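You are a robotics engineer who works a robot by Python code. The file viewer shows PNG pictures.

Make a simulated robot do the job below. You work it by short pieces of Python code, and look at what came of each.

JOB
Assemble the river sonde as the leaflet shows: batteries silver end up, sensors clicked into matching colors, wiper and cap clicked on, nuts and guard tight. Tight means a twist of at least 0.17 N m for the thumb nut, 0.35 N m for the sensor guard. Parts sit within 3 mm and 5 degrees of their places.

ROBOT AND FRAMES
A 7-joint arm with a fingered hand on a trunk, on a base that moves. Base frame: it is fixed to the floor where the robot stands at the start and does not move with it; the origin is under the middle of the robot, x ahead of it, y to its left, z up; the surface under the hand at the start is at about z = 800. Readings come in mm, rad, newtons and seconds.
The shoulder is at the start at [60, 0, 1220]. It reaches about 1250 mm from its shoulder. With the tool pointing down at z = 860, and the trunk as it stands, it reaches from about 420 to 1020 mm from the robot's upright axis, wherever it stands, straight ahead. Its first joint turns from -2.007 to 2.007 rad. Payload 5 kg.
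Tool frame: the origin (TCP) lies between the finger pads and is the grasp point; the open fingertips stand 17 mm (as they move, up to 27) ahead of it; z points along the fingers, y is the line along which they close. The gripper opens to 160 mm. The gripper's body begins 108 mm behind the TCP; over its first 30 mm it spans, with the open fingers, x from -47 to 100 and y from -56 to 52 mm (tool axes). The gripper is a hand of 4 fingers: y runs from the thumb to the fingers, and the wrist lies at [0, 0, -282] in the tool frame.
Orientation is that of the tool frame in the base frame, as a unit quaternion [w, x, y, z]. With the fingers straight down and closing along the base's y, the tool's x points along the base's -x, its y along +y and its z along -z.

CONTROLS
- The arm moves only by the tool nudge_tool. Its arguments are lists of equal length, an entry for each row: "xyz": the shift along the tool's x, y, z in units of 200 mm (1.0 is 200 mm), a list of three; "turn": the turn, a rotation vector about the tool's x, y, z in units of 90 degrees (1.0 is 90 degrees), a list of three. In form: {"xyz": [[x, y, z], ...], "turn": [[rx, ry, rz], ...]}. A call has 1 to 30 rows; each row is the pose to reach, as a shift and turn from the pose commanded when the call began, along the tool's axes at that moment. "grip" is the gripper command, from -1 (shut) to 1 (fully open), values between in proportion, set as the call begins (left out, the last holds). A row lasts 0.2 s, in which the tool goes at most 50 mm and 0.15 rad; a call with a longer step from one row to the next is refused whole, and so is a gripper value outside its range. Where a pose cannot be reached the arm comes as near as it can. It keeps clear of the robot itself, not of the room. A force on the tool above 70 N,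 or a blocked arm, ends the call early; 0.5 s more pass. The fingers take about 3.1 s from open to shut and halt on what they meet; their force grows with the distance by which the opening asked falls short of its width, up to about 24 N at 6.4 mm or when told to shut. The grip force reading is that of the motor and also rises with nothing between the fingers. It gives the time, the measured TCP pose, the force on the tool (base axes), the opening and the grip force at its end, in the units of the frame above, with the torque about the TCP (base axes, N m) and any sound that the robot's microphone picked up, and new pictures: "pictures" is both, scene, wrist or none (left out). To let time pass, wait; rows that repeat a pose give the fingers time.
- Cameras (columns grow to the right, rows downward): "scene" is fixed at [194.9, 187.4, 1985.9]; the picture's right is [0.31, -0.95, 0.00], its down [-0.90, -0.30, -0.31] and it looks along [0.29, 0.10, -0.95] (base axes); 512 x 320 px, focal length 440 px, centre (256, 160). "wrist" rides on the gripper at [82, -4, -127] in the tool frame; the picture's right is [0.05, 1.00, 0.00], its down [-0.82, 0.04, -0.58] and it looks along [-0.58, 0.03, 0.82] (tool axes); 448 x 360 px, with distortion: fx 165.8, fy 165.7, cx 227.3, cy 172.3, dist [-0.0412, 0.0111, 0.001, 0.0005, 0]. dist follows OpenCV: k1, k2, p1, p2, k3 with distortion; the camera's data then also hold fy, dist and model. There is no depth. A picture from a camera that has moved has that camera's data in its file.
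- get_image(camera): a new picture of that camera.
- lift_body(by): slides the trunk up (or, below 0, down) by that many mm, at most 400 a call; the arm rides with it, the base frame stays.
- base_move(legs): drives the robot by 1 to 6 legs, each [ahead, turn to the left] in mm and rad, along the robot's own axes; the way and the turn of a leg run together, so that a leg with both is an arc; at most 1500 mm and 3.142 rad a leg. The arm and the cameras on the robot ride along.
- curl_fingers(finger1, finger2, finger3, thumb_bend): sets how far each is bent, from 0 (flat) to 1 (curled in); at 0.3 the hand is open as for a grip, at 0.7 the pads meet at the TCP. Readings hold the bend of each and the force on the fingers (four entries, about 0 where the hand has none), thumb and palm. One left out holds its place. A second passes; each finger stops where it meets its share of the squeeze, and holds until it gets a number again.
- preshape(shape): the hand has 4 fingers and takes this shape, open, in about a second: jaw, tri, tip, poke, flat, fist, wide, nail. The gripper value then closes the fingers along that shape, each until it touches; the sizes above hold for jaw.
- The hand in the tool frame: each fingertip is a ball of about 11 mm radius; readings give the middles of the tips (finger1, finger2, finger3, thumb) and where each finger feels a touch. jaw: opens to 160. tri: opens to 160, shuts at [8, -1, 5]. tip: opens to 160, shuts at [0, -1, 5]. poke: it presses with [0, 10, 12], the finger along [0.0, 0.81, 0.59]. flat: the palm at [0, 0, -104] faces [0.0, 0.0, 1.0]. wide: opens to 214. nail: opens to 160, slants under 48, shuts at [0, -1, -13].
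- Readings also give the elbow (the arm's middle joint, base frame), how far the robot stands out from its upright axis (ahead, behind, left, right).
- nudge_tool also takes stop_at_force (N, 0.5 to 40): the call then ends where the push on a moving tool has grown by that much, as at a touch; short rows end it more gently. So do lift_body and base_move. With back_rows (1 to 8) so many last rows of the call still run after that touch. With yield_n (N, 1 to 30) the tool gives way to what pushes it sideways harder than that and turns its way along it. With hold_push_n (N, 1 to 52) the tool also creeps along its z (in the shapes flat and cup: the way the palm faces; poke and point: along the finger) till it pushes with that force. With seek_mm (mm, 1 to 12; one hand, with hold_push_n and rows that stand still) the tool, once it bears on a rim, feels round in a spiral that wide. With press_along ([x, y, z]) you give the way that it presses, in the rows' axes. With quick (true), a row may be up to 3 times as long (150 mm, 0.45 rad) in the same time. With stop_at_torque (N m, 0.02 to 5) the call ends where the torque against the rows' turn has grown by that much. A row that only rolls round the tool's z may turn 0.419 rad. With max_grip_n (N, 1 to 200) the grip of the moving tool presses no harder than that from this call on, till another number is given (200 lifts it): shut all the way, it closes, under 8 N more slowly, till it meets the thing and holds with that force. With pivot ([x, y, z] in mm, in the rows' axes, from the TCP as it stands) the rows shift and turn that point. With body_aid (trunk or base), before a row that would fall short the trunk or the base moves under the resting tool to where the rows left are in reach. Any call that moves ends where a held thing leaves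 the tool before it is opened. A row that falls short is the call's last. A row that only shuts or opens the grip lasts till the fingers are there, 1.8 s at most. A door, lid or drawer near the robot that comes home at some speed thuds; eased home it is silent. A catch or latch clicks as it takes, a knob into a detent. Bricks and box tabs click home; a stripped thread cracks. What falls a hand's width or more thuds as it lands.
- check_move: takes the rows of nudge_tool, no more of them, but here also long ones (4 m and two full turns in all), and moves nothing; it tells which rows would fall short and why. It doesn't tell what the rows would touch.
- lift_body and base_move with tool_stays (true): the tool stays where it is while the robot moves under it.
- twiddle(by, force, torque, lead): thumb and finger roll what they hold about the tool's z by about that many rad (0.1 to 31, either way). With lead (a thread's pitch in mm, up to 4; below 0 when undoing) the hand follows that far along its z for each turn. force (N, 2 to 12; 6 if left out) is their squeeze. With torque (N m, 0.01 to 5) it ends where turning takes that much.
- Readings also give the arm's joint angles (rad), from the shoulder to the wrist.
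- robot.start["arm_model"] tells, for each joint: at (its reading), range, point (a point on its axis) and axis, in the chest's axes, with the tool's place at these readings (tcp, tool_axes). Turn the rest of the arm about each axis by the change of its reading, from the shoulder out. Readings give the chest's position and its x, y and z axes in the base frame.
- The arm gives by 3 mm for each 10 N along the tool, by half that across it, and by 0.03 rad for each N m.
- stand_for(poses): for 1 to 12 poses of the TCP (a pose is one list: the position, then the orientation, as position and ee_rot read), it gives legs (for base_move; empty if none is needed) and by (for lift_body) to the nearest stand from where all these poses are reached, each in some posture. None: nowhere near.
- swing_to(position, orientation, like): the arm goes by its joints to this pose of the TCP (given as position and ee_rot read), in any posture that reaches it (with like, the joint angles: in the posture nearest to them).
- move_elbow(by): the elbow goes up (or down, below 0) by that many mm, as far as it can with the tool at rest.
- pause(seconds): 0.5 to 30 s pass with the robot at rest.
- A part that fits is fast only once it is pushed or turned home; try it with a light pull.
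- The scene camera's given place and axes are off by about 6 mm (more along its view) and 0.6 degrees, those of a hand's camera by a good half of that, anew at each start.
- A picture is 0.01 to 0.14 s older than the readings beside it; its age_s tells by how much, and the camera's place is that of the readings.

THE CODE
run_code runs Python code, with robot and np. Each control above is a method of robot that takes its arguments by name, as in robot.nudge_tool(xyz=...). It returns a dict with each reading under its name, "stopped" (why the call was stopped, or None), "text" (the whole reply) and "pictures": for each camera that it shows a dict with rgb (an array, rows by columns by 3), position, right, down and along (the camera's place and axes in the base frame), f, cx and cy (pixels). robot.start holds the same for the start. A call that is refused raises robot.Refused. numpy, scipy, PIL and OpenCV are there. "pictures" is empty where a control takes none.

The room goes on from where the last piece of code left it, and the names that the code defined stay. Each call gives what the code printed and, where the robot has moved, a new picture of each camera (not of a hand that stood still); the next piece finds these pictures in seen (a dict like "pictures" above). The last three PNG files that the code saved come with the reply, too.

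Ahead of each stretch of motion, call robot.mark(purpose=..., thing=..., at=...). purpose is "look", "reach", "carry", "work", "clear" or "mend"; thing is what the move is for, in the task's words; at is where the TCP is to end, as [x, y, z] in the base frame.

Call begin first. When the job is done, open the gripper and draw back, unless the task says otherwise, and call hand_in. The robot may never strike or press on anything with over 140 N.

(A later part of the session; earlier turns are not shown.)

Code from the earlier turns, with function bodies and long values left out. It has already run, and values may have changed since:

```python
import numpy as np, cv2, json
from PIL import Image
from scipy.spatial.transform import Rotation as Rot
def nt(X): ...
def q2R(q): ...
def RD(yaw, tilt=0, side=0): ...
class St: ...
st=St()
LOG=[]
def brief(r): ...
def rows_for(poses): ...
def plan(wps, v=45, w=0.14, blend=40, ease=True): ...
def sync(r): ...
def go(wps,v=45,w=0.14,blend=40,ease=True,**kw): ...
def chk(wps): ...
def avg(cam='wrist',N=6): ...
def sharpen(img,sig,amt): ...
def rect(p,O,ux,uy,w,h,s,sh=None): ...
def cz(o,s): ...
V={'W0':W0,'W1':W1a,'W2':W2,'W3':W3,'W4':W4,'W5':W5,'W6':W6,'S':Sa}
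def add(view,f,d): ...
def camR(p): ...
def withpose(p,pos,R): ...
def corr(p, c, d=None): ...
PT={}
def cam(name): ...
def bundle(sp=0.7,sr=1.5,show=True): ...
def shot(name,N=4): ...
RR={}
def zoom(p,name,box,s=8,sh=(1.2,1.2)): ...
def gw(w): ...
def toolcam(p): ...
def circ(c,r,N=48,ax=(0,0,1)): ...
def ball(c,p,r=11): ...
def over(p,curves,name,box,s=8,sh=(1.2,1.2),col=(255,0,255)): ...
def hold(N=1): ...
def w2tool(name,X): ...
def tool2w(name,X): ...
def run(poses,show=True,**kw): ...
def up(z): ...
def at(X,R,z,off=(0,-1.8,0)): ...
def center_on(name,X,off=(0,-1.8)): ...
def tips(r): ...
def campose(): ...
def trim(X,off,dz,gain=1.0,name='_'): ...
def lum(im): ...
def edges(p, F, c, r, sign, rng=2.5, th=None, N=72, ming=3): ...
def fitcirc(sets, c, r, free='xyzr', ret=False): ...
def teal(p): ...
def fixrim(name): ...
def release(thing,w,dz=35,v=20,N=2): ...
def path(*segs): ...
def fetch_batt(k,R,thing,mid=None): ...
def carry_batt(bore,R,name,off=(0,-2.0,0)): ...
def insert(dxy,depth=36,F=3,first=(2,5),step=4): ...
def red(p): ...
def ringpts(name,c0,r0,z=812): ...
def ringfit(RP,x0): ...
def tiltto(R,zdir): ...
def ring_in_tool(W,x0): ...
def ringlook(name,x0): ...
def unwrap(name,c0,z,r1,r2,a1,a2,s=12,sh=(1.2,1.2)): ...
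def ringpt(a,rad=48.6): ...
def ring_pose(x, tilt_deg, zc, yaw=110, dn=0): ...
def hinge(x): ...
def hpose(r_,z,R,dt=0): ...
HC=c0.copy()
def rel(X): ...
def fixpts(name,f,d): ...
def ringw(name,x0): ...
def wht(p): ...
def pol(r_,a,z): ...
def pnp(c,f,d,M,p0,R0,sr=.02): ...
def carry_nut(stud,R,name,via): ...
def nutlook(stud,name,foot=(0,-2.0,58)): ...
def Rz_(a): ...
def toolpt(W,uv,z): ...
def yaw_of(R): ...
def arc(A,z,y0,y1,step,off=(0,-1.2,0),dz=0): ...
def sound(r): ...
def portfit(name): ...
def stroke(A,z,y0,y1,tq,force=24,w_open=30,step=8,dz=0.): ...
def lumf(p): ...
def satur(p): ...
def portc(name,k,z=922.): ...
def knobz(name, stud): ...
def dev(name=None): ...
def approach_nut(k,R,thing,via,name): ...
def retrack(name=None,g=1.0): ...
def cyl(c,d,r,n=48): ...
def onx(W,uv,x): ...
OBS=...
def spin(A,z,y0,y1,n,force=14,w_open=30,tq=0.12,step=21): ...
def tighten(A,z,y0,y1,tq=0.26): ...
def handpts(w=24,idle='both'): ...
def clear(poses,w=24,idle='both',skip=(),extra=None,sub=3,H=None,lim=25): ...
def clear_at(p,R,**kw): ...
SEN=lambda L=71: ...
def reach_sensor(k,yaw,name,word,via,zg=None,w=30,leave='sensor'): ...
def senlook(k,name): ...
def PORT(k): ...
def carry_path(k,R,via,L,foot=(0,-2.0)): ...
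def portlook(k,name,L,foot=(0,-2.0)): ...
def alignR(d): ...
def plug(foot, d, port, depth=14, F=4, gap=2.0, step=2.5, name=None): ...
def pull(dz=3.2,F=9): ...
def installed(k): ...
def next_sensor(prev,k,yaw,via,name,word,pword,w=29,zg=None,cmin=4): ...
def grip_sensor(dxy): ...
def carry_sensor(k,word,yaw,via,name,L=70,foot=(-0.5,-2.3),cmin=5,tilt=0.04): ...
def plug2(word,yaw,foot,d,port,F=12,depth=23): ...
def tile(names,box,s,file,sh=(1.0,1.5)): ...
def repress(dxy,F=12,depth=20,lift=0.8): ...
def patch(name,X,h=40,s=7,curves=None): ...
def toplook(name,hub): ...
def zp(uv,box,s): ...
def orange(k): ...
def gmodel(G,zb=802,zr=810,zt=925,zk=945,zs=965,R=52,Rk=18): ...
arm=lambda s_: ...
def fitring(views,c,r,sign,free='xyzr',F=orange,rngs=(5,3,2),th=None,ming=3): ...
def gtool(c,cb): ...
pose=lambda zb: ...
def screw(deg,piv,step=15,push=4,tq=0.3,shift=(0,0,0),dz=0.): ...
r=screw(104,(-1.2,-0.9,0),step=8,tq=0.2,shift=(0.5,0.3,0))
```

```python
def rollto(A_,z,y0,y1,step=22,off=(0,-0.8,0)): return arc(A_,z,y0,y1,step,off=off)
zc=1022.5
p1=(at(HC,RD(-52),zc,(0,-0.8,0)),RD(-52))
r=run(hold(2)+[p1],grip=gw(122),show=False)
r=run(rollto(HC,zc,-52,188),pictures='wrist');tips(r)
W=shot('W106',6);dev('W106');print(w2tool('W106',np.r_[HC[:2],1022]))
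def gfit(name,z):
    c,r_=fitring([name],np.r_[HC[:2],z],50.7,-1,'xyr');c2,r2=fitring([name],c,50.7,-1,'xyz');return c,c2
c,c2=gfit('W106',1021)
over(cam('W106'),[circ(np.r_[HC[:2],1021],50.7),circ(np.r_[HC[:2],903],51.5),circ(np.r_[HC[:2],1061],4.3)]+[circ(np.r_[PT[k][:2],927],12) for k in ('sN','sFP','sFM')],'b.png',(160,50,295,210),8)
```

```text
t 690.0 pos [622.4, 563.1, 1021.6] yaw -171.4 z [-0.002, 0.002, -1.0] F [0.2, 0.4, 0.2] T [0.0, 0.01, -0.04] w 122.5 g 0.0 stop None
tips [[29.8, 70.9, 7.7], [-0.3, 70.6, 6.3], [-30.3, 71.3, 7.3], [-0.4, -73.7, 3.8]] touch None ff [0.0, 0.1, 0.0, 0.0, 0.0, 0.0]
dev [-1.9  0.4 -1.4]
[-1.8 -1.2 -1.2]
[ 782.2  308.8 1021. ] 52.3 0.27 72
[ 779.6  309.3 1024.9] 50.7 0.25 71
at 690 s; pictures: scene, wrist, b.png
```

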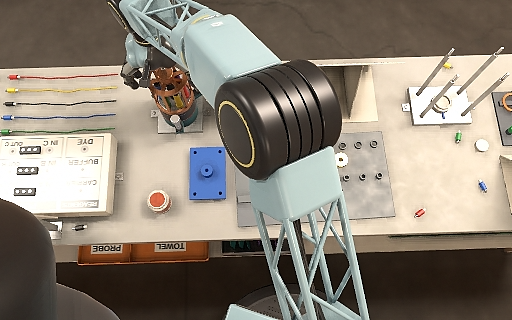

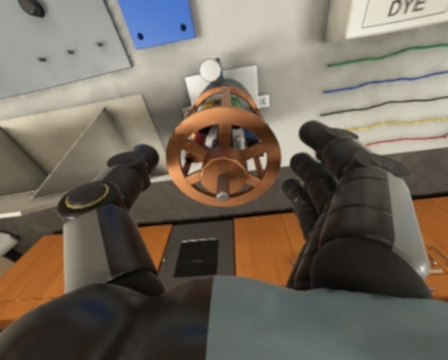

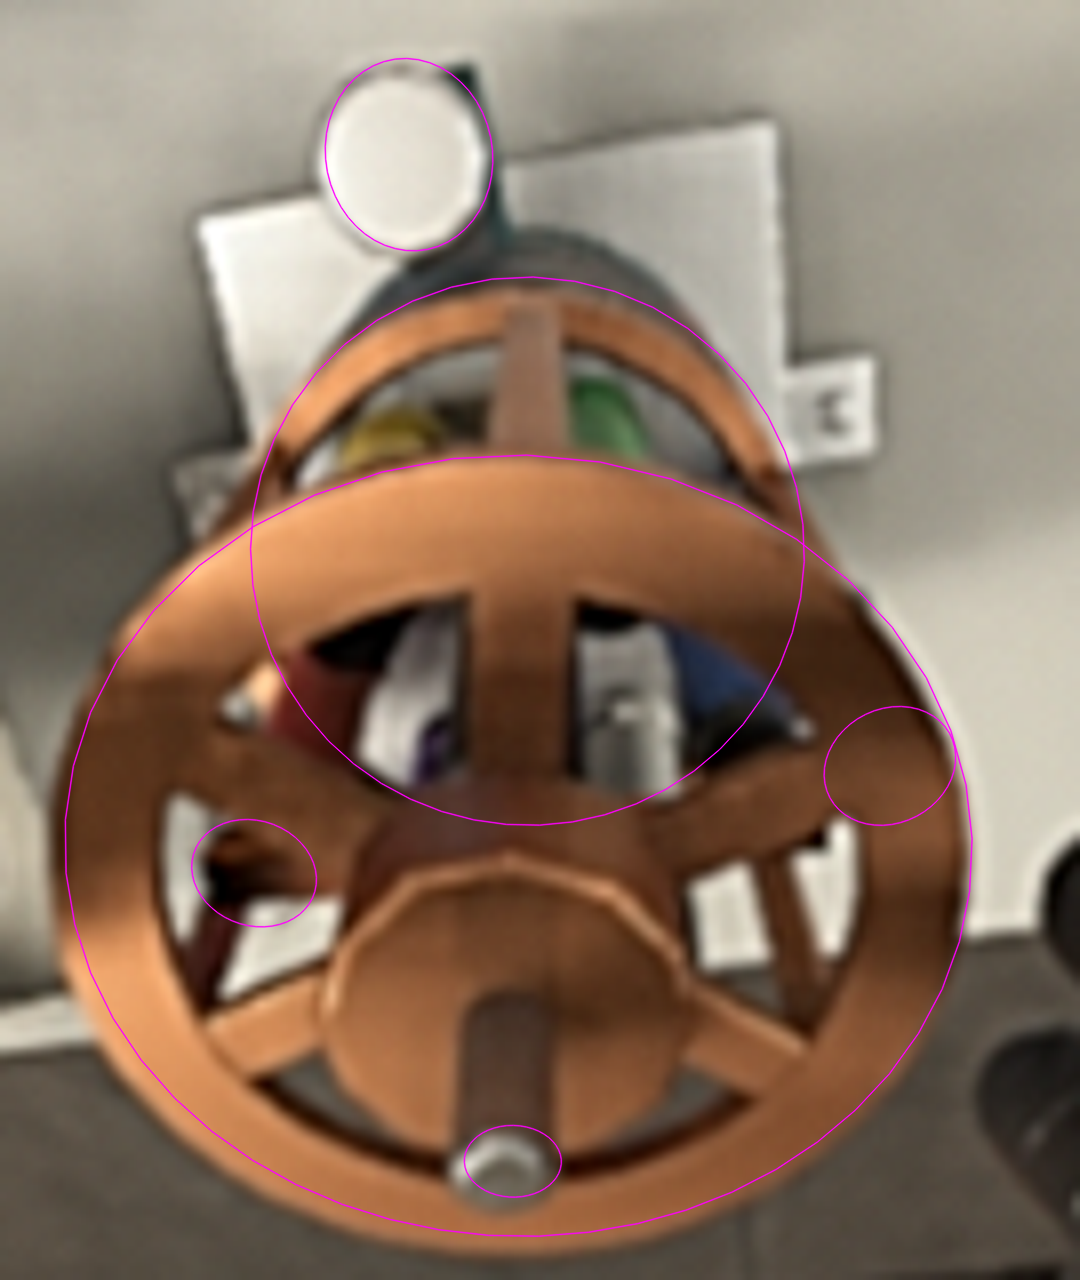

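```python
p=st.p+st.R.apply([-2.2,-1.2,-1.5])
r=run([(p,st.R)],show=False)
r=run(hold(1),grip=-1,max_grip_n=200)
if r['finger forces'][4]<12: r=run(hold(1),grip=-1)
tips(r)
r=screw(168,(-0.6,-0.8,0),step=8,tq=0.25,push=3)
```

```text
t 692.6 pos [625.0, 560.3, 1023.1] yaw -172.0 z [-0.002, 0.002, -1.0] F [-1.3, 0.0, 0.3] T [0.0, 0.0, -0.07] w 93.5 g 23.7 stop None
t 692.9 pos [624.9, 559.5, 1023.1] yaw -172.0 z [-0.004, 0.002, -1.0] F [-0.4, -0.7, -0.9] T [0.04, -0.03, -0.09] w 91.5 g 23.8 stop None
tips [[30.1, 52.1, 5.9], [0.3, 60.8, 6.1], [-29.7, 52.9, 6.0], [0.7, -60.3, 4.3]] touch [[25.2, 46.3, 5.9], [0.2, 52.7, 6.3], [-27.1, 46.0, 5.4], [-2.6, -50.9, 3.7]] ff [6.8, 8.1, 7.5, 0.0, 23.0, 0.0]
t 697.6 pos [627.5, 561.6, 1022.6] yaw 20.1 z [0.002, 0.002, -1.0] F [0.4, 4.9, 1.3] T [-0.05, -0.09, 0.06] w 90.8 g 23.8 stop None
tips [[29.7, 50.7, 6.2], [0.2, 60.2, 7.6], [-29.7, 52.9, 6.0], [-0.4, -61.3, 3.8]] touch [[25.9, 44.4, 6.2], [-0.3, 52.6, 7.2], [-25.8, 45.4, 5.5], [-2.1, -52.1, 4.1]] ff [8.1, 8.0, 7.5, 0.1, 25.3, 0.0]
[] stops so far: 1, the hardest at 112 N
at 698 s; pictures: scene, wrist
```

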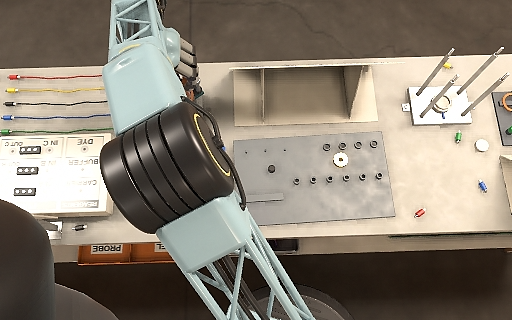

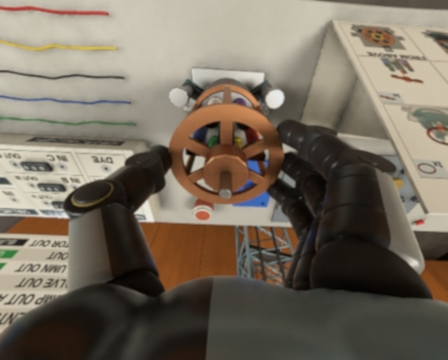

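```python
W=shot('W107',6)
r=screw(72,(-1.0,-0.6,0),step=8,tq=0.25,push=3,shift=(0,0.5,0))
W=shot('W108',6);print(w2tool('W108',np.r_[HC[:2],909.5]));tile(['W102','W105','W108'],(175,55,280,130),6,'a.png')
zoom(V['W107'],'b.png',(325,10,448,190),7)
```

```text
t 699.9 pos [625.7, 562.1, 1021.8] yaw -52.1 z [0.004, 0.0, -1.0] F [2.4, 2.5, 3.8] T [-0.06, 0.11, 0.05] w 90.5 g 24.0 stop None
tips [[29.7, 50.7, 6.2], [0.2, 60.2, 7.6], [-29.7, 52.9, 6.0], [-0.4, -61.3, 3.8]] touch [[26.5, 44.0, 6.1], [0.3, 52.1, 7.0], [-25.9, 46.0, 5.8], [-3.5, -51.9, 3.8]] ff [7.7, 8.1, 8.4, 0.0, 24.6, 0.0]
[] stops so far: 1, the hardest at 112 N
[ -3.1   0.2 111.8]
at 700 s; pictures: scene, wrist, a.png, b.png
```

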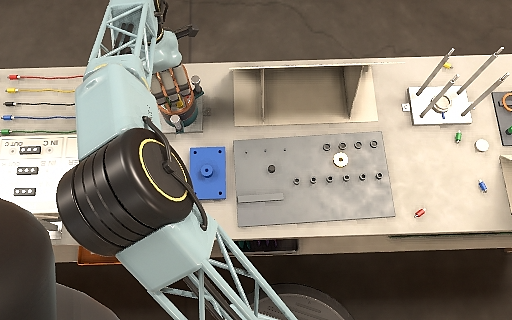

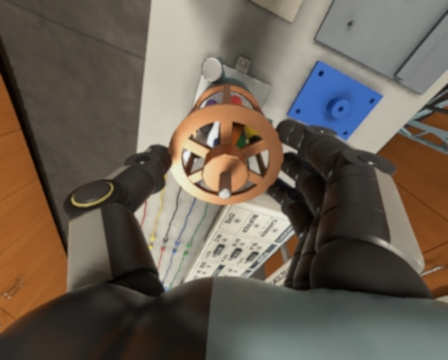

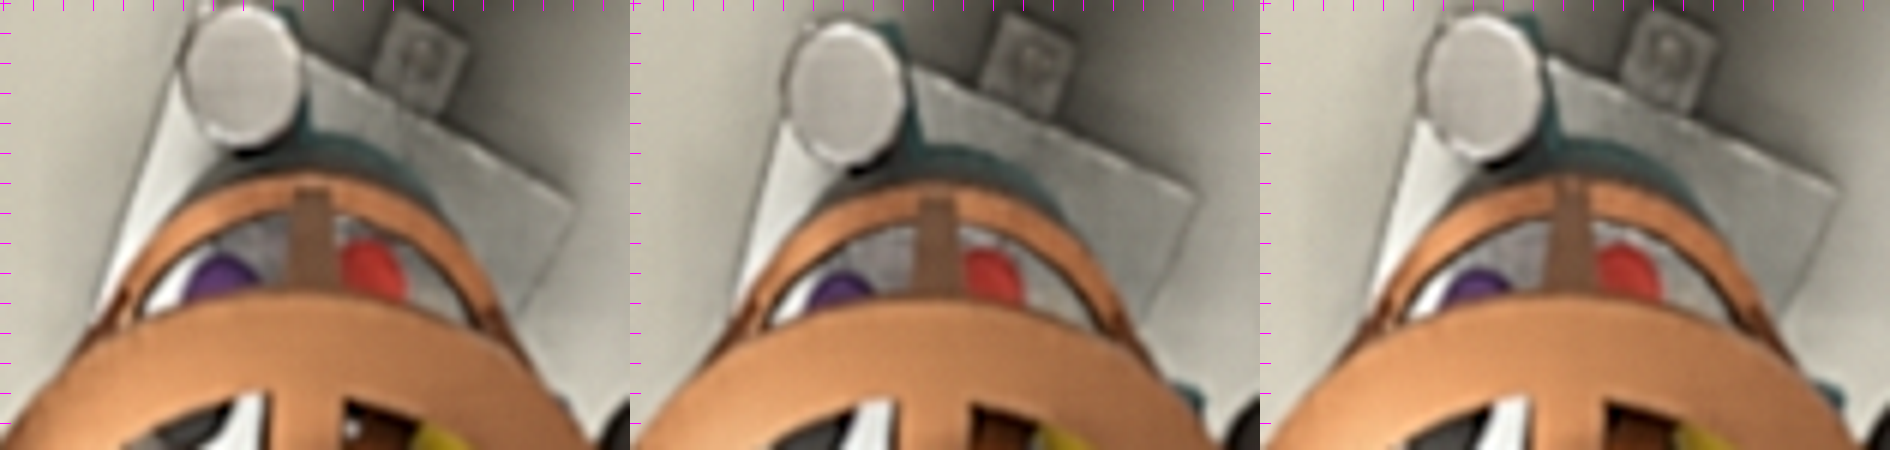

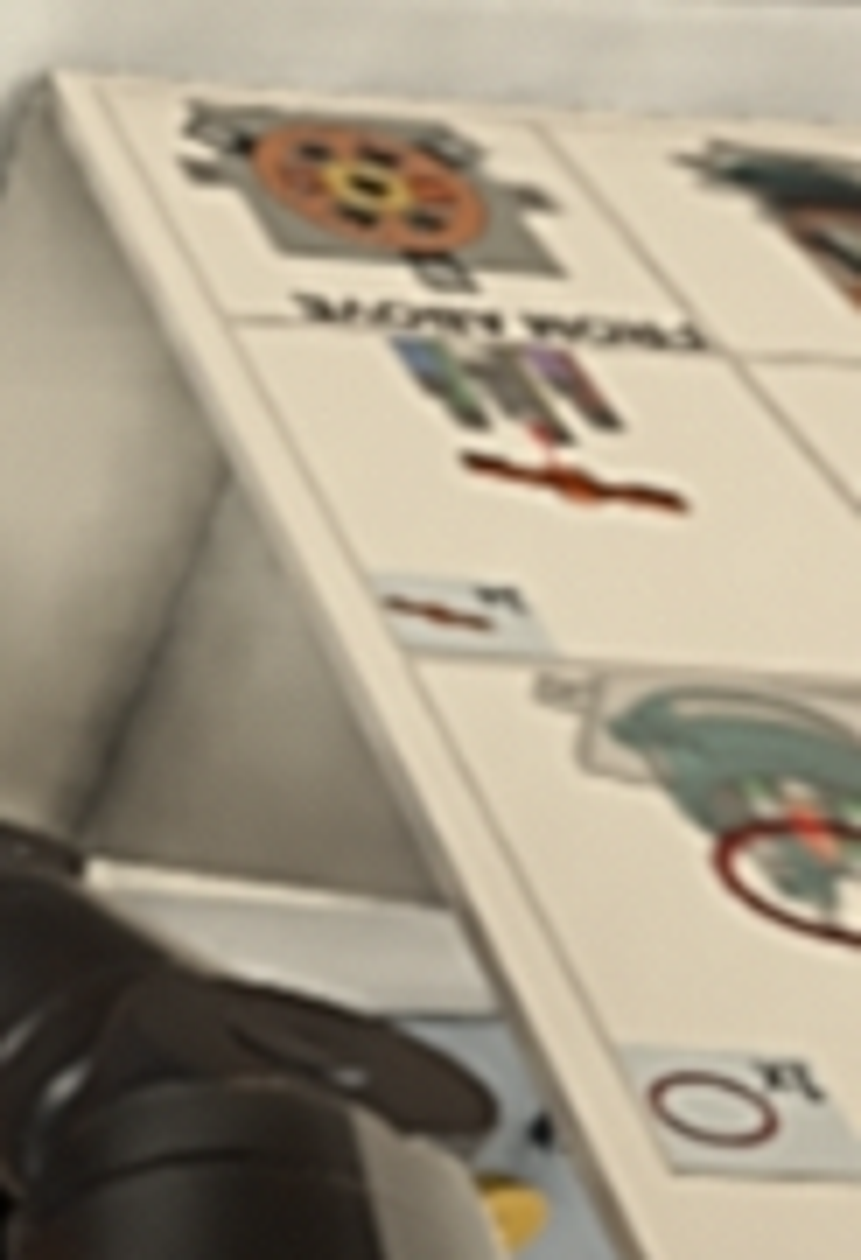

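```python
z0=st.r['position'][2]
r=run([(st.p+[0,0,z],st.R) for z in (1.5,3,4,4,4)],stop_at_force=12);tips(r);print(sound(r),[l for l in r['text'].split('\n') if 'mean' in l])
```

```text
t 701.1 pos [625.6, 562.0, 1022.3] yaw -52.1 z [0.004, -0.002, -1.0] F [4.1, 2.4, 0.1] T [-0.02, 0.05, 0.0] w 90.5 g 24.5 stop None
tips [[29.7, 50.7, 6.2], [0.2, 60.2, 7.6], [-29.7, 52.9, 6.0], [-0.4, -61.3, 3.8]] touch [[26.8, 43.9, 6.2], [-0.4, 52.3, 6.9], [-25.8, 45.5, 6.4], [-3.2, -51.7, 3.9]] ff [7.5, 7.9, 8.0, 0.0, 25.6, 0.0]
[] ['mean force: [4.07, 3.41, -0.47]']
at 701 s; pictures: scene, wrist
```

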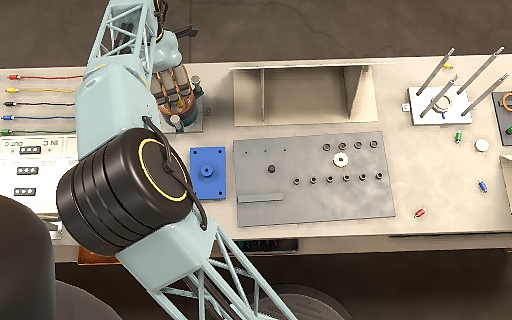

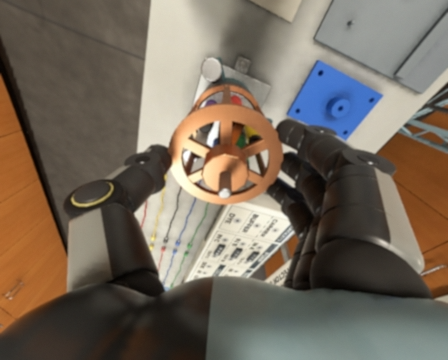

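```python
r=run([(st.p+[0,0,z],st.R) for z in (1.5,3,4,4,4)],stop_at_force=8);tips(r);print(sound(r),[l for l in r['text'].split('\n') if 'mean' in l])
W=shot('W109',6);tile(['W108','W109'],(175,55,280,210),6,'a.png')
```

```text
t 702.3 pos [625.6, 560.7, 1022.4] yaw -52.1 z [0.004, -0.002, -1.0] F [4.6, 1.9, -5.6] T [-0.04, -0.01, 0.04] w 90.5 g 23.8 stop None
tips [[29.7, 50.7, 6.2], [0.2, 60.2, 7.6], [-30.7, 51.7, 6.7], [-0.4, -61.3, 3.8]] touch [[25.9, 44.6, 5.4], [0.2, 52.7, 7.1], [-26.0, 44.6, 6.3], [-2.3, -51.7, 3.3]] ff [7.9, 7.8, 7.6, 0.0, 25.7, 0.1]
[] ['mean force: [5.2, 1.83, -5.94]']
at 702 s; pictures: scene, wrist, a.png
```

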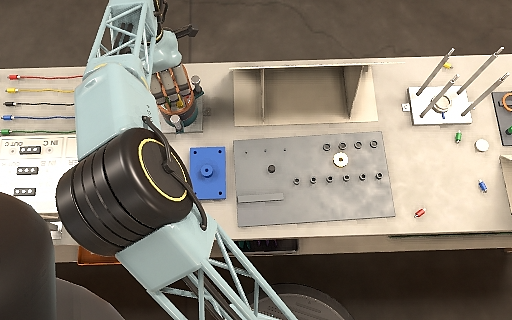

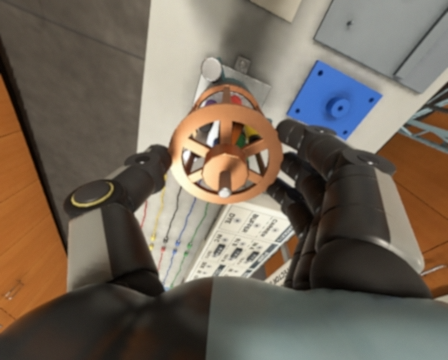

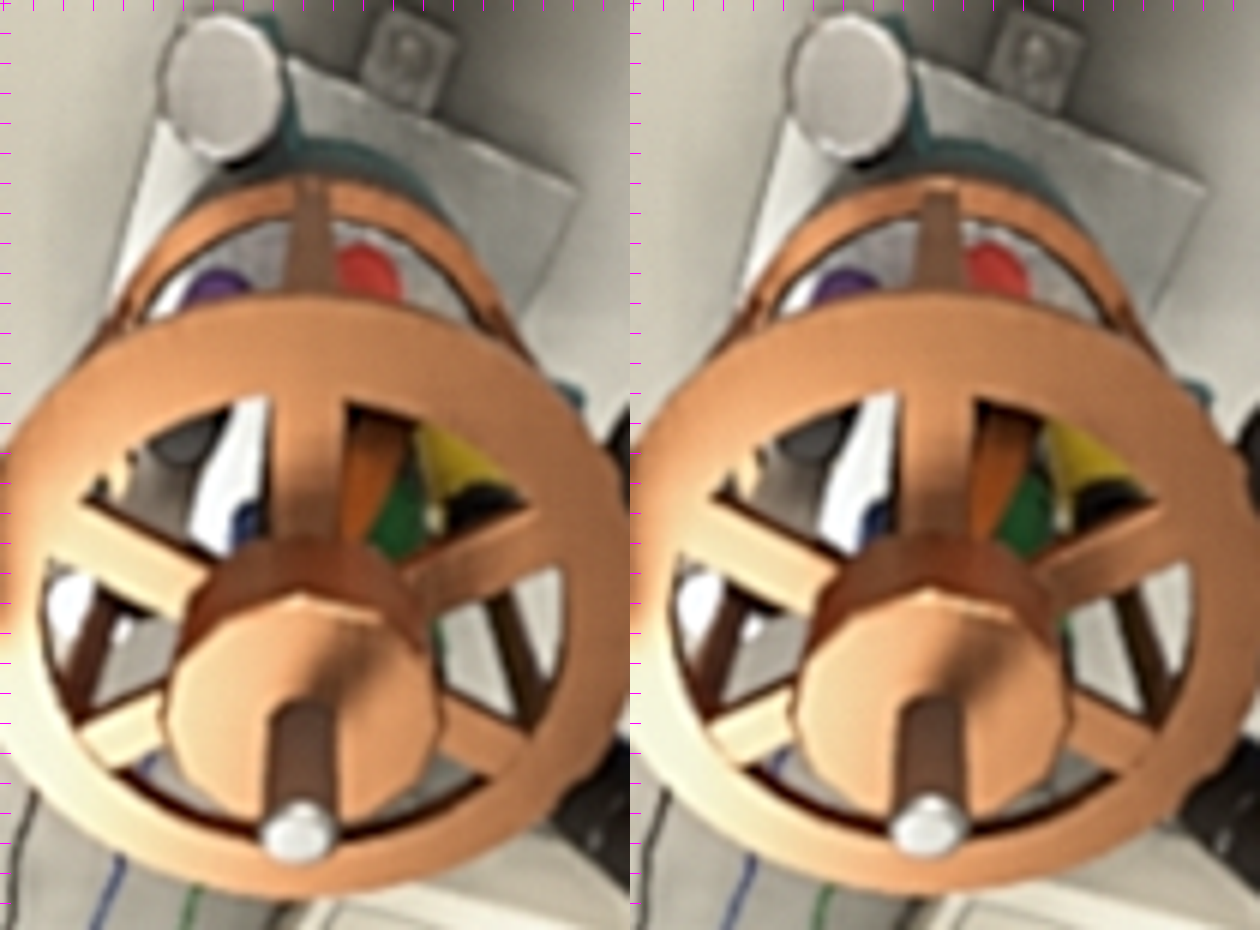

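```python
zc=1022.5
p1=(at(HC,RD(-52),zc,(0,-0.8,0)),RD(-52))
r=run(hold(2)+[p1],grip=gw(122),show=False)
r=run(rollto(HC,zc,-52,248),pictures='wrist');tips(r)
W=shot('W110',6);dev('W110')
c,c2=gfit('W110',1022);print('ring in tool',w2tool('W110',c2),w2tool('W110',np.r_[HC[:2],1022]))
```

```text
t 708.8 pos [623.7, 560.7, 1021.2] yaw -111.6 z [0.001, -0.002, -1.0] F [-0.2, 0.7, -1.0] T [0.01, 0.03, 0.02] w 123.2 g 0.0 stop None
tips [[30.5, 71.5, 7.0], [-0.5, 72.2, 6.5], [-29.9, 70.9, 6.9], [0.0, -74.6, 4.6]] touch None ff [0.0, 0.0, 0.0, 0.1, 0.0, 0.0]
dev [-0.9 -0.8 -2. ]
[ 781.   311.5 1022. ] 51.7 0.47 61
[ 779.9  310.5 1024.5] 50.7 0.46 62
ring in tool [-1.  -2.5 -4.4] [-1.1 -1.7 -1.8]
at 709 s; pictures: scene, wrist
```

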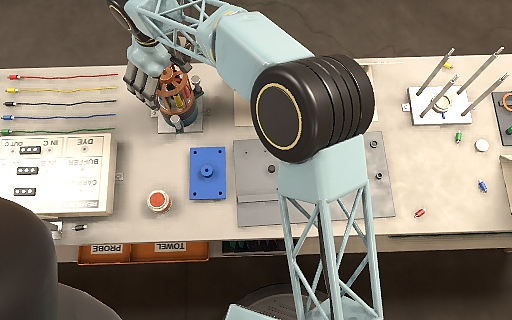

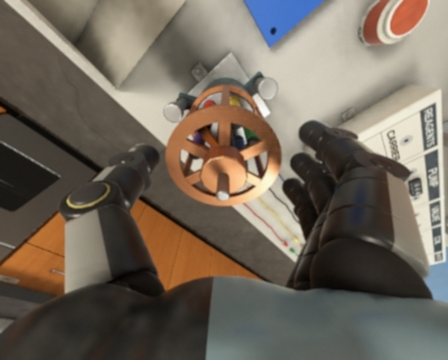

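```python
p=st.p+st.R.apply([-0.8,-1.3,-2.0])
r=run([(p,st.R)],show=False)
r=run(hold(1),grip=-1,max_grip_n=200)
if r['finger forces'][4]<12: r=run(hold(1),grip=-1)
tips(r)
r=screw(168,(-0.5,-0.6,0),step=8,tq=0.3,push=0,dz=1.5)
```

```text
t 711.2 pos [624.0, 560.4, 1020.4] yaw -112.0 z [-0.001, -0.003, -1.0] F [-0.1, 0.7, 0.6] T [0.02, 0.02, -0.01] w 94.0 g 2.9 stop None
t 712.0 pos [624.5, 559.7, 1020.2] yaw -112.3 z [-0.004, -0.001, -1.0] F [-1.0, -1.1, 0.4] T [-0.03, 0.05, -0.11] w 90.2 g 23.6 stop None
tips [[29.7, 50.6, 7.4], [-0.2, 60.2, 6.0], [-29.2, 53.7, 5.5], [-0.2, -60.2, 4.5]] touch [[25.4, 44.0, 7.2], [-1.8, 52.1, 6.2], [-26.6, 45.0, 6.4], [-1.9, -51.8, 3.5]] ff [7.9, 7.4, 9.0, 0.1, 23.1, 0.0]
t 715.3 pos [625.1, 563.7, 1020.2] yaw 141.5 z [0.0, 0.006, -1.0] F [-2.5, -0.4, 0.6] T [0.02, -0.06, -0.28] w 89.2 g 23.9 stop stopped in row 15: the torque grew by the amount asked; the commanded pose is now the measured one
tips [[29.7, 50.6, 7.4], [-0.3, 59.8, 6.0], [-30.4, 50.8, 5.8], [-0.2, -60.2, 4.5]] touch [[28.1, 42.6, 6.5], [1.2, 51.2, 7.1], [-26.0, 44.7, 6.8], [-2.3, -50.8, 4.5]] ff [9.2, 7.3, 9.4, 0.1, 24.6, 0.0]
[] stopped in row 15: the torque grew by the amount asked; the commanded pose is now the measured one
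at 715 s; pictures: scene, wrist
```

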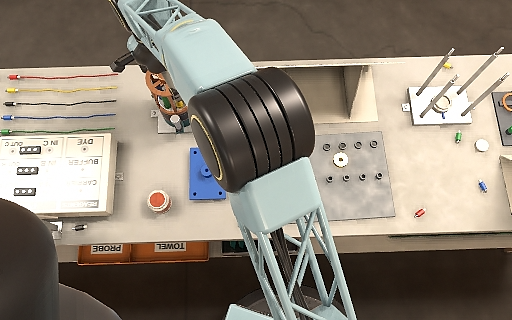

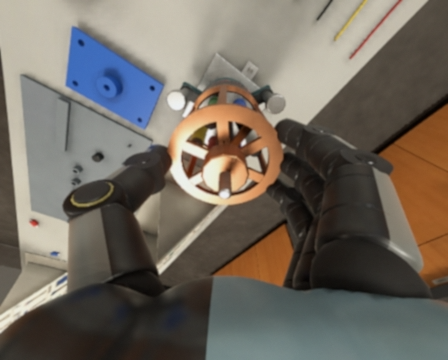

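```python
piv=np.array([-0.5,-0.6,0]);A_=st.p+st.R.apply(piv);tot=0
for i in range(8):
    T=st.r['wrist_torque'][2]
    if T>0.52: break
    da=4 if T<0.15 else 2.5
    R1=Rot.from_rotvec([0,0,-np.radians(da/2)])*st.R;R2=Rot.from_rotvec([0,0,-np.radians(da)])*st.R;tot+=da
    r=run([(A_-R1.apply(piv),R1),(A_-R2.apply(piv),R2)],show=False);print(tot,'yaw %.1f'%yaw_of(q2R(r['ee_rot'])),r['wrist_torque'],r['ft_force'],sound(r))
    if sound(r): break
tips(r);W=shot('W111',6);zoom(W,'a.png',(160,50,295,210),7)
```

```text
4 yaw 138.4 [0.02, -0.01, 0.47] [0.4, 0.9, 0.5] []
6.5 yaw 136.3 [0.01, -0.03, 0.48] [-0.3, 3.2, -0.2] []
9.0 yaw 133.8 [-0.04, -0.01, 0.55] [-1.5, 3.1, -0.2] []
tips [[29.6, 48.9, 7.3], [-0.3, 59.8, 6.0], [-30.1, 52.4, 6.2], [-0.2, -60.2, 4.5]] touch [[27.1, 41.8, 6.7], [0.8, 50.9, 6.1], [-25.2, 45.0, 6.0], [-1.8, -51.3, 3.4]] ff [9.5, 7.4, 8.4, 0.0, 21.9, 0.0]
at 717 s; pictures: scene, wrist, a.png
```

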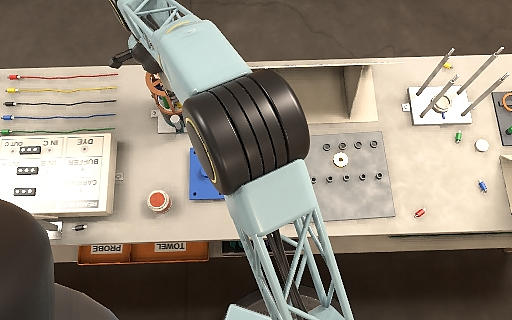

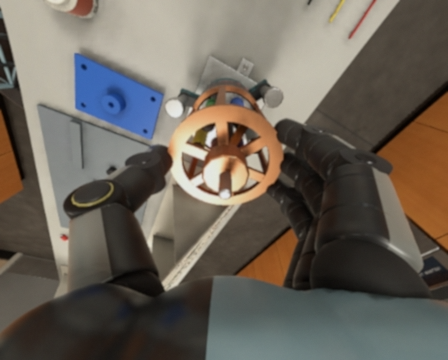

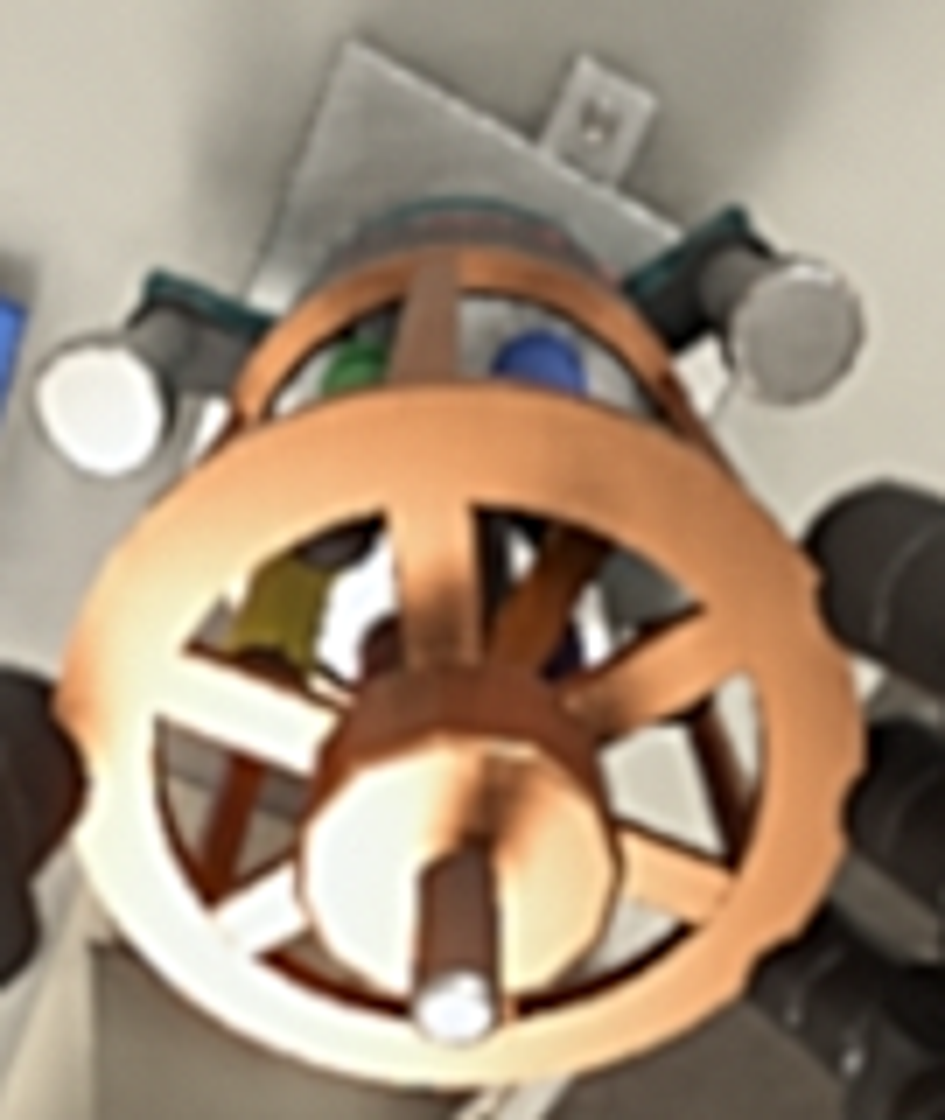

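```python
def yellowF(k):
    im=V[k]['rgb'].astype(float);return ((im[...,0]+im[...,1])/2-im[...,2])/(im.sum(2)+30)*300
br=PT['brass'];print(nt(br),nt(PT['cap']))
cv=[circ(br,19),circ(np.r_[br[:2],808],19),circ(br,5)]
Image.fromarray(np.hstack([patch(k,br,30,10,cv) for k in ('W63','W75','W86')])).save('a.png')
cp=PT['cap'];cv=[circ(cp,9.5),circ(np.r_[cp[:2],808],9.5)]
Image.fromarray(np.hstack([patch(k,cp,20,15,cv) for k in ('W71','W91','W77')])).save('b.png')
import os;os.remove('_t.png')
```

```text
[ 610.7 -141.9  820.7] [591.8  52.7 823. ]
W63 (70, 102, 130, 162)
W75 (260, 91, 320, 151)
W86 (289, 97, 349, 157)
W71 (207, 41, 247, 81)
W91 (385, 45, 425, 85)
W77 (312, 71, 352, 111)
at 717 s; pictures: a.png, b.png
```

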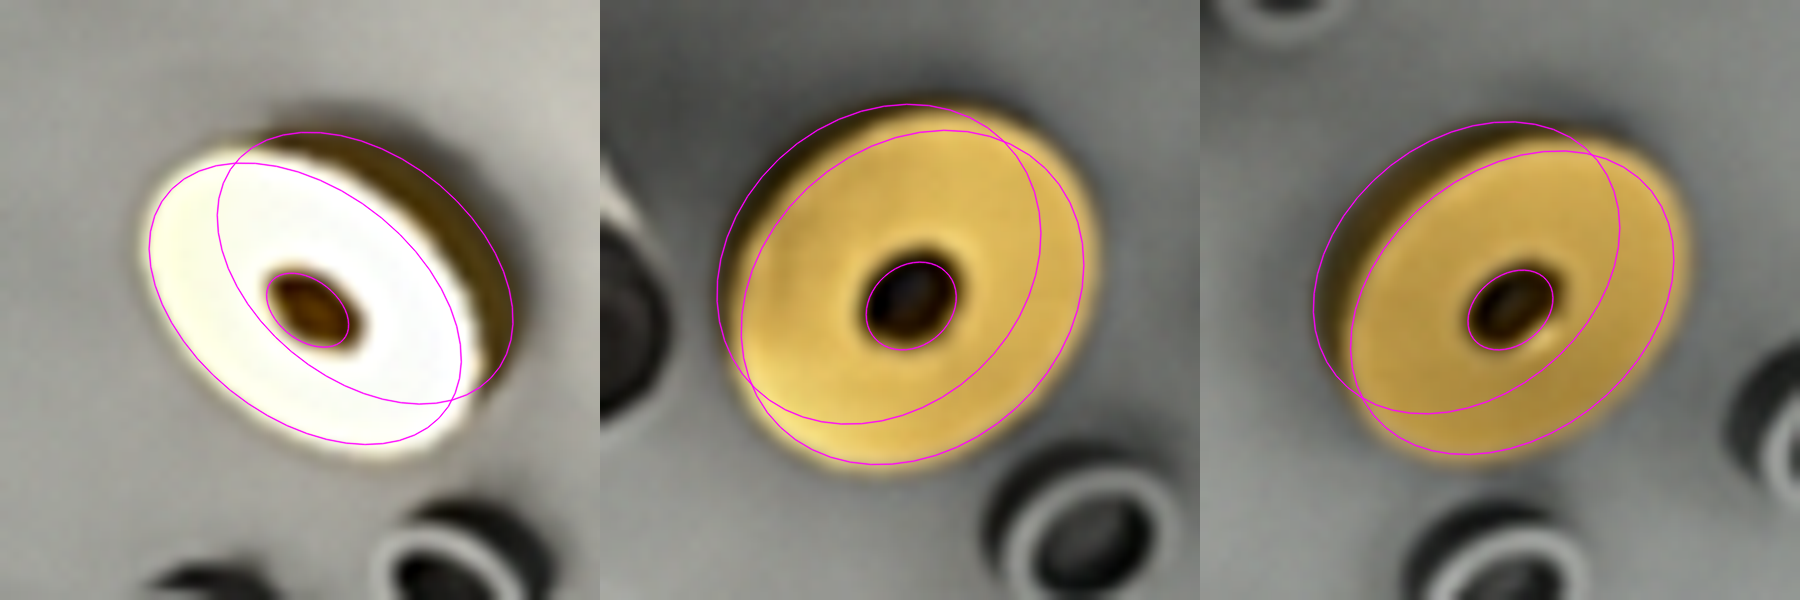

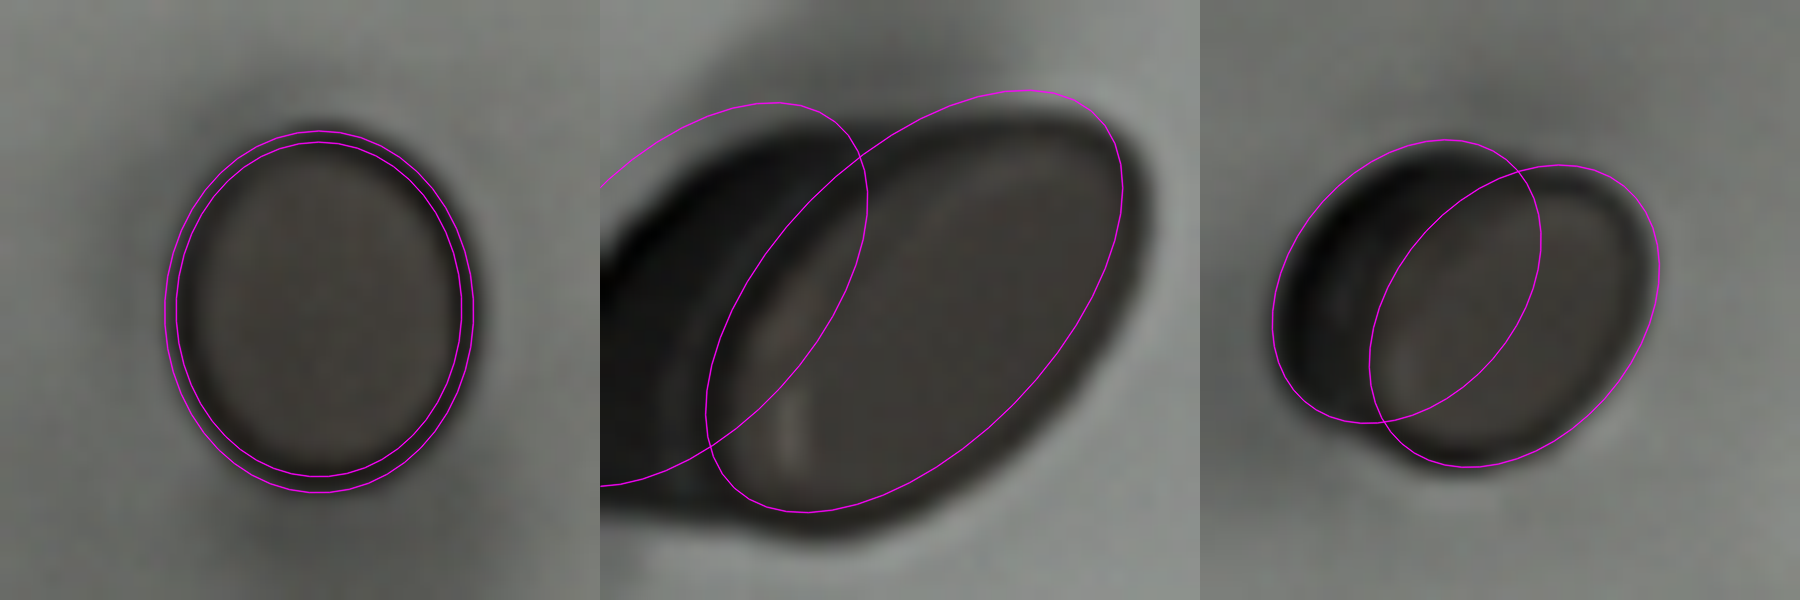

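```python
for r_ in LOG:
    if r_.get('shape')=='nail': print(r_['time_s'],r_['position'][2],'z',np.round(q2R(r_['ee_rot']).as_matrix()[:,2],2).tolist(),'Fz',r_['ft_force'][2],'w',r_['gripper_width'],r_['fingertips'][1],r_['fingertips'][3],r_['fingertips'][0],r_.get('touch'),r_['finger forces'][1],r_['finger forces'][4])
Fm=lambda k:V[k]['rgb'].astype(float)[...,0]
cb_,rb_=fitring(['W63','W75','W86','W91','W92'],br,20.5,-1,F=Fm,rngs=(3,2,2))
ch_,rh_=fitring(['W63','W75','W86','W91','W92'],cb_,5.5,+1,'xyr',F=Fm,rngs=(2,2))
ks=[k for k in RR if RR[k].get('shape')=='nail'];print(ks)
zoom(V[ks[0]],'a.png',(130,110,330,230),7)
```

```text
127.5 839.9 z [0.0, 0.0, -1.0] Fz 0.3 w 21.7 [0.4, 19.8, -11.4] [0.1, -25.2, -13.5] [29.7, 122.9, -13.0] None 0.1 0.1
128.8 815.2 z [0.0, 0.0, -1.0] Fz 0.0 w 17.6 [0.5, 19.5, -12.2] [0.4, -21.0, -14.4] [29.5, 119.3, -10.6] None 0.0 0.0
130.9 807.5 z [0.0, -0.0, -1.0] Fz 1.3 w 17.6 [0.5, 19.5, -12.2] [-0.1, -22.0, -14.0] [30.3, 122.9, -12.1] [None, None, None, [-8.0, -46.2, -8.7]] 0.0 1.5
132.8 807.6 z [-0.0, 0.0, -1.0] Fz 1.9 w 2.3 [0.0, 10.0, -13.0] [0.6, -13.8, -14.3] [30.5, 109.4, -3.0] [[30.5, 110.1, 6.9], [-0.4, 0.8, -12.3], [-30.1, 107.9, 6.9], [0.0, -3.6, -11.7]] 5.3 5.4
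134.2 829.5 z [0.0, 0.0, -1.0] Fz 0.1 w 2.1 [-0.6, 8.7, -12.6] [0.6, -13.8, -14.3] [30.0, 94.1, 4.8] [None, [0.5, 2.0, -10.9], None, [0.2, -4.1, -10.8]] 5.2 5.0
139.0 900.1 z [-0.08, 0.01, -1.0] Fz -0.1 w 1.1 [-0.4, 10.9, -12.8] [0.6, -13.8, -14.3] [30.0, 94.1, 4.8] [None, [-0.7, 1.9, -10.0], None, [0.4, -4.3, -9.3]] 5.4 4.8
140.6 870.8 z [-0.25, -0.05, -0.97] Fz 0.4 w 1.1 [-0.4, 10.9, -12.8] [-0.4, -13.0, -14.5] [30.0, 94.1, 4.8] [None, [-0.1, 2.0, -10.3], None, [0.7, -3.8, -8.9]] 5.3 4.7
142.8 859.7 z [-0.25, -0.05, -0.97] Fz 1.4 w 0.0 [-0.2, 10.0, -12.3] [-0.1, -13.2, -14.5] [30.5, 102.8, -0.2] [None, [0.0, 1.7, -7.8], None, [3.0, -7.7, -6.4]] 3.0 6.2
146.2 910.2 z [-0.25, -0.05, -0.97] Fz 0.1 w 12.1 [-0.3, 15.8, -10.7] [-0.2, -19.2, -14.4] [29.8, 124.4, -15.5] None 0.0 0.0
150.1 863.1 z [0.0, 0.0, -1.0] Fz -0.1 w 121.6 [0.3, 71.9, 7.8] [-0.3, -74.9, 3.8] [29.8, 124.4, -15.5] None 0.0 0.0
152.0 863.5 z [0.0, 0.0, -1.0] Fz 0.6 w 121.6 [0.3, 71.9, 7.8] [-0.3, -74.9, 3.8] [29.8, 124.4, -15.5] None 0.1 0.2
153.6 944.8 z [0.0, 0.01, -1.0] Fz 1.5 w 160.1 [-0.1, 90.0, 6.8] [0.1, -92.7, 4.3] [29.8, 124.4, -15.5] None 0.1 0.1
[ 610.7 -141.4  821.1] 20.1 0.38 353
[ 610.3 -141.2  821.1] 5.2 0.47 360
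['W29', 'W30', 'W31', 'W32', 'W33', 'W34', 'W35', 'W36', 'W37', 'W38', 'W39']
at 717 s; pictures: a.png
```

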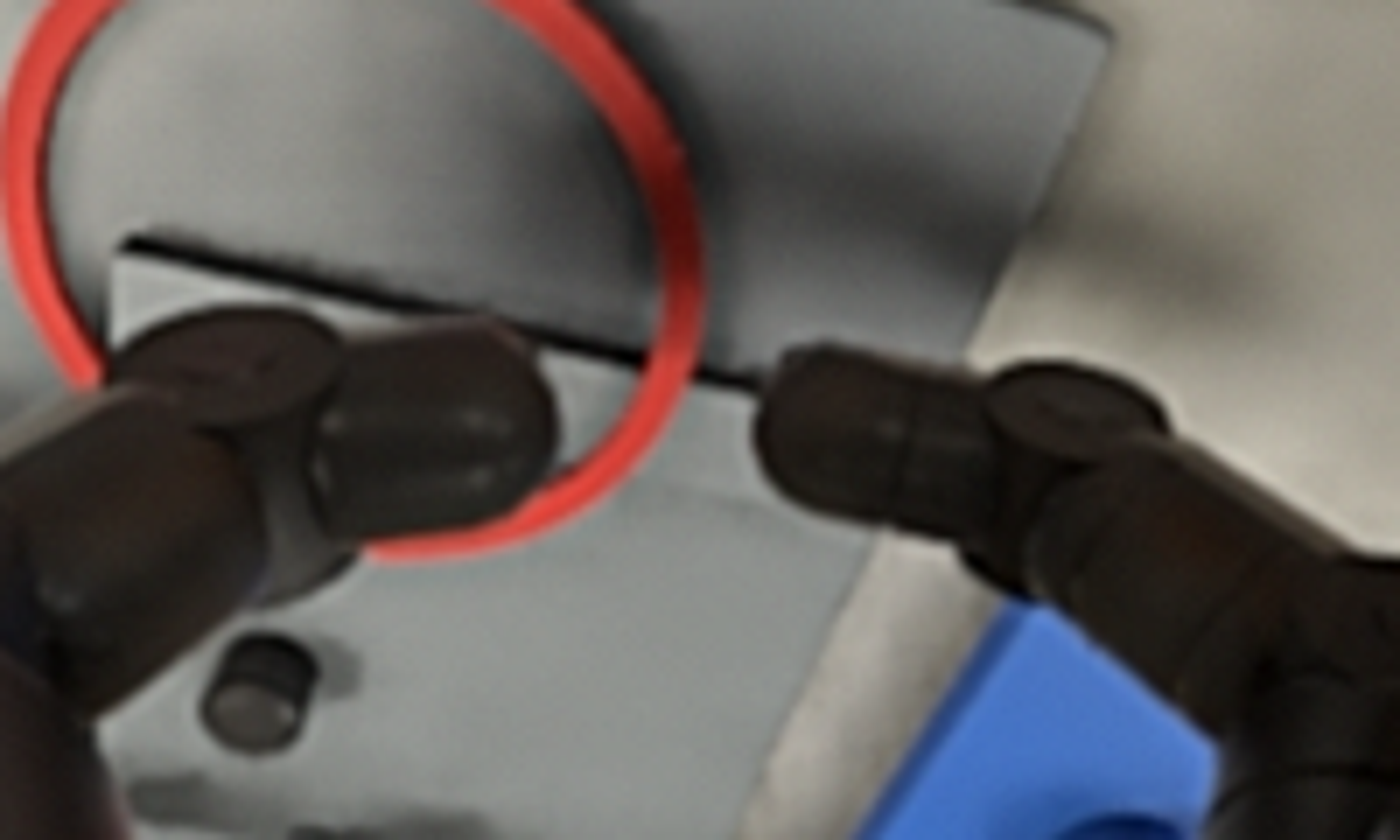

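```python
for k in ['guard','wiper','post','pin','yel','pur','blu','wht','red','grn']: OBS.pop(k,None)
OBS['guard']=(HC[:2],52,1022);OBS['knob']=(HC[:2],19,1042);OBS['stud']=(HC[:2],4.5,1062)
BR=(cb_+ch_)/2;PT['brass']=BR
robot.mark(purpose='clear',thing='sensor guard',at=up(1095).tolist())
r=run(hold(2)+plan([(up(1098),RD(150))],v=26,ease=False),grip=gw(130),pictures='wrist')
W=shot('W112',6);retrack('W112',0.8)
c,c2=gfit('W112',1021)
over(cam('W112'),[circ(np.r_[HC[:2],1021],50.7),circ(np.r_[HC[:2],903],51.5),circ(np.r_[HC[:2],1061],4.3),circ(np.r_[HC[:2],1041],18)]+[circ(np.r_[PT[k][:2],927],12) for k in ('sN','sFP','sFM')],'b.png',(170,60,290,170),10)
```

```text
t 720.1 pos [626.1, 560.9, 1098.4] yaw 150.5 z [-0.002, 0.001, -1.0] F [0.5, -0.5, -0.4] T [0.01, 0.01, -0.01] w 131.3 g 0.0 stop None
dev [ 0.3 -2.9  0.1]
rot dev [0.03, 0.11, 0.45]
[ 777.8  310.3 1021. ] 51.8 0.31 49
[ 776.8  311.5 1025.2] 50.7 0.33 49
at 720 s; pictures: scene, wrist, b.png
```

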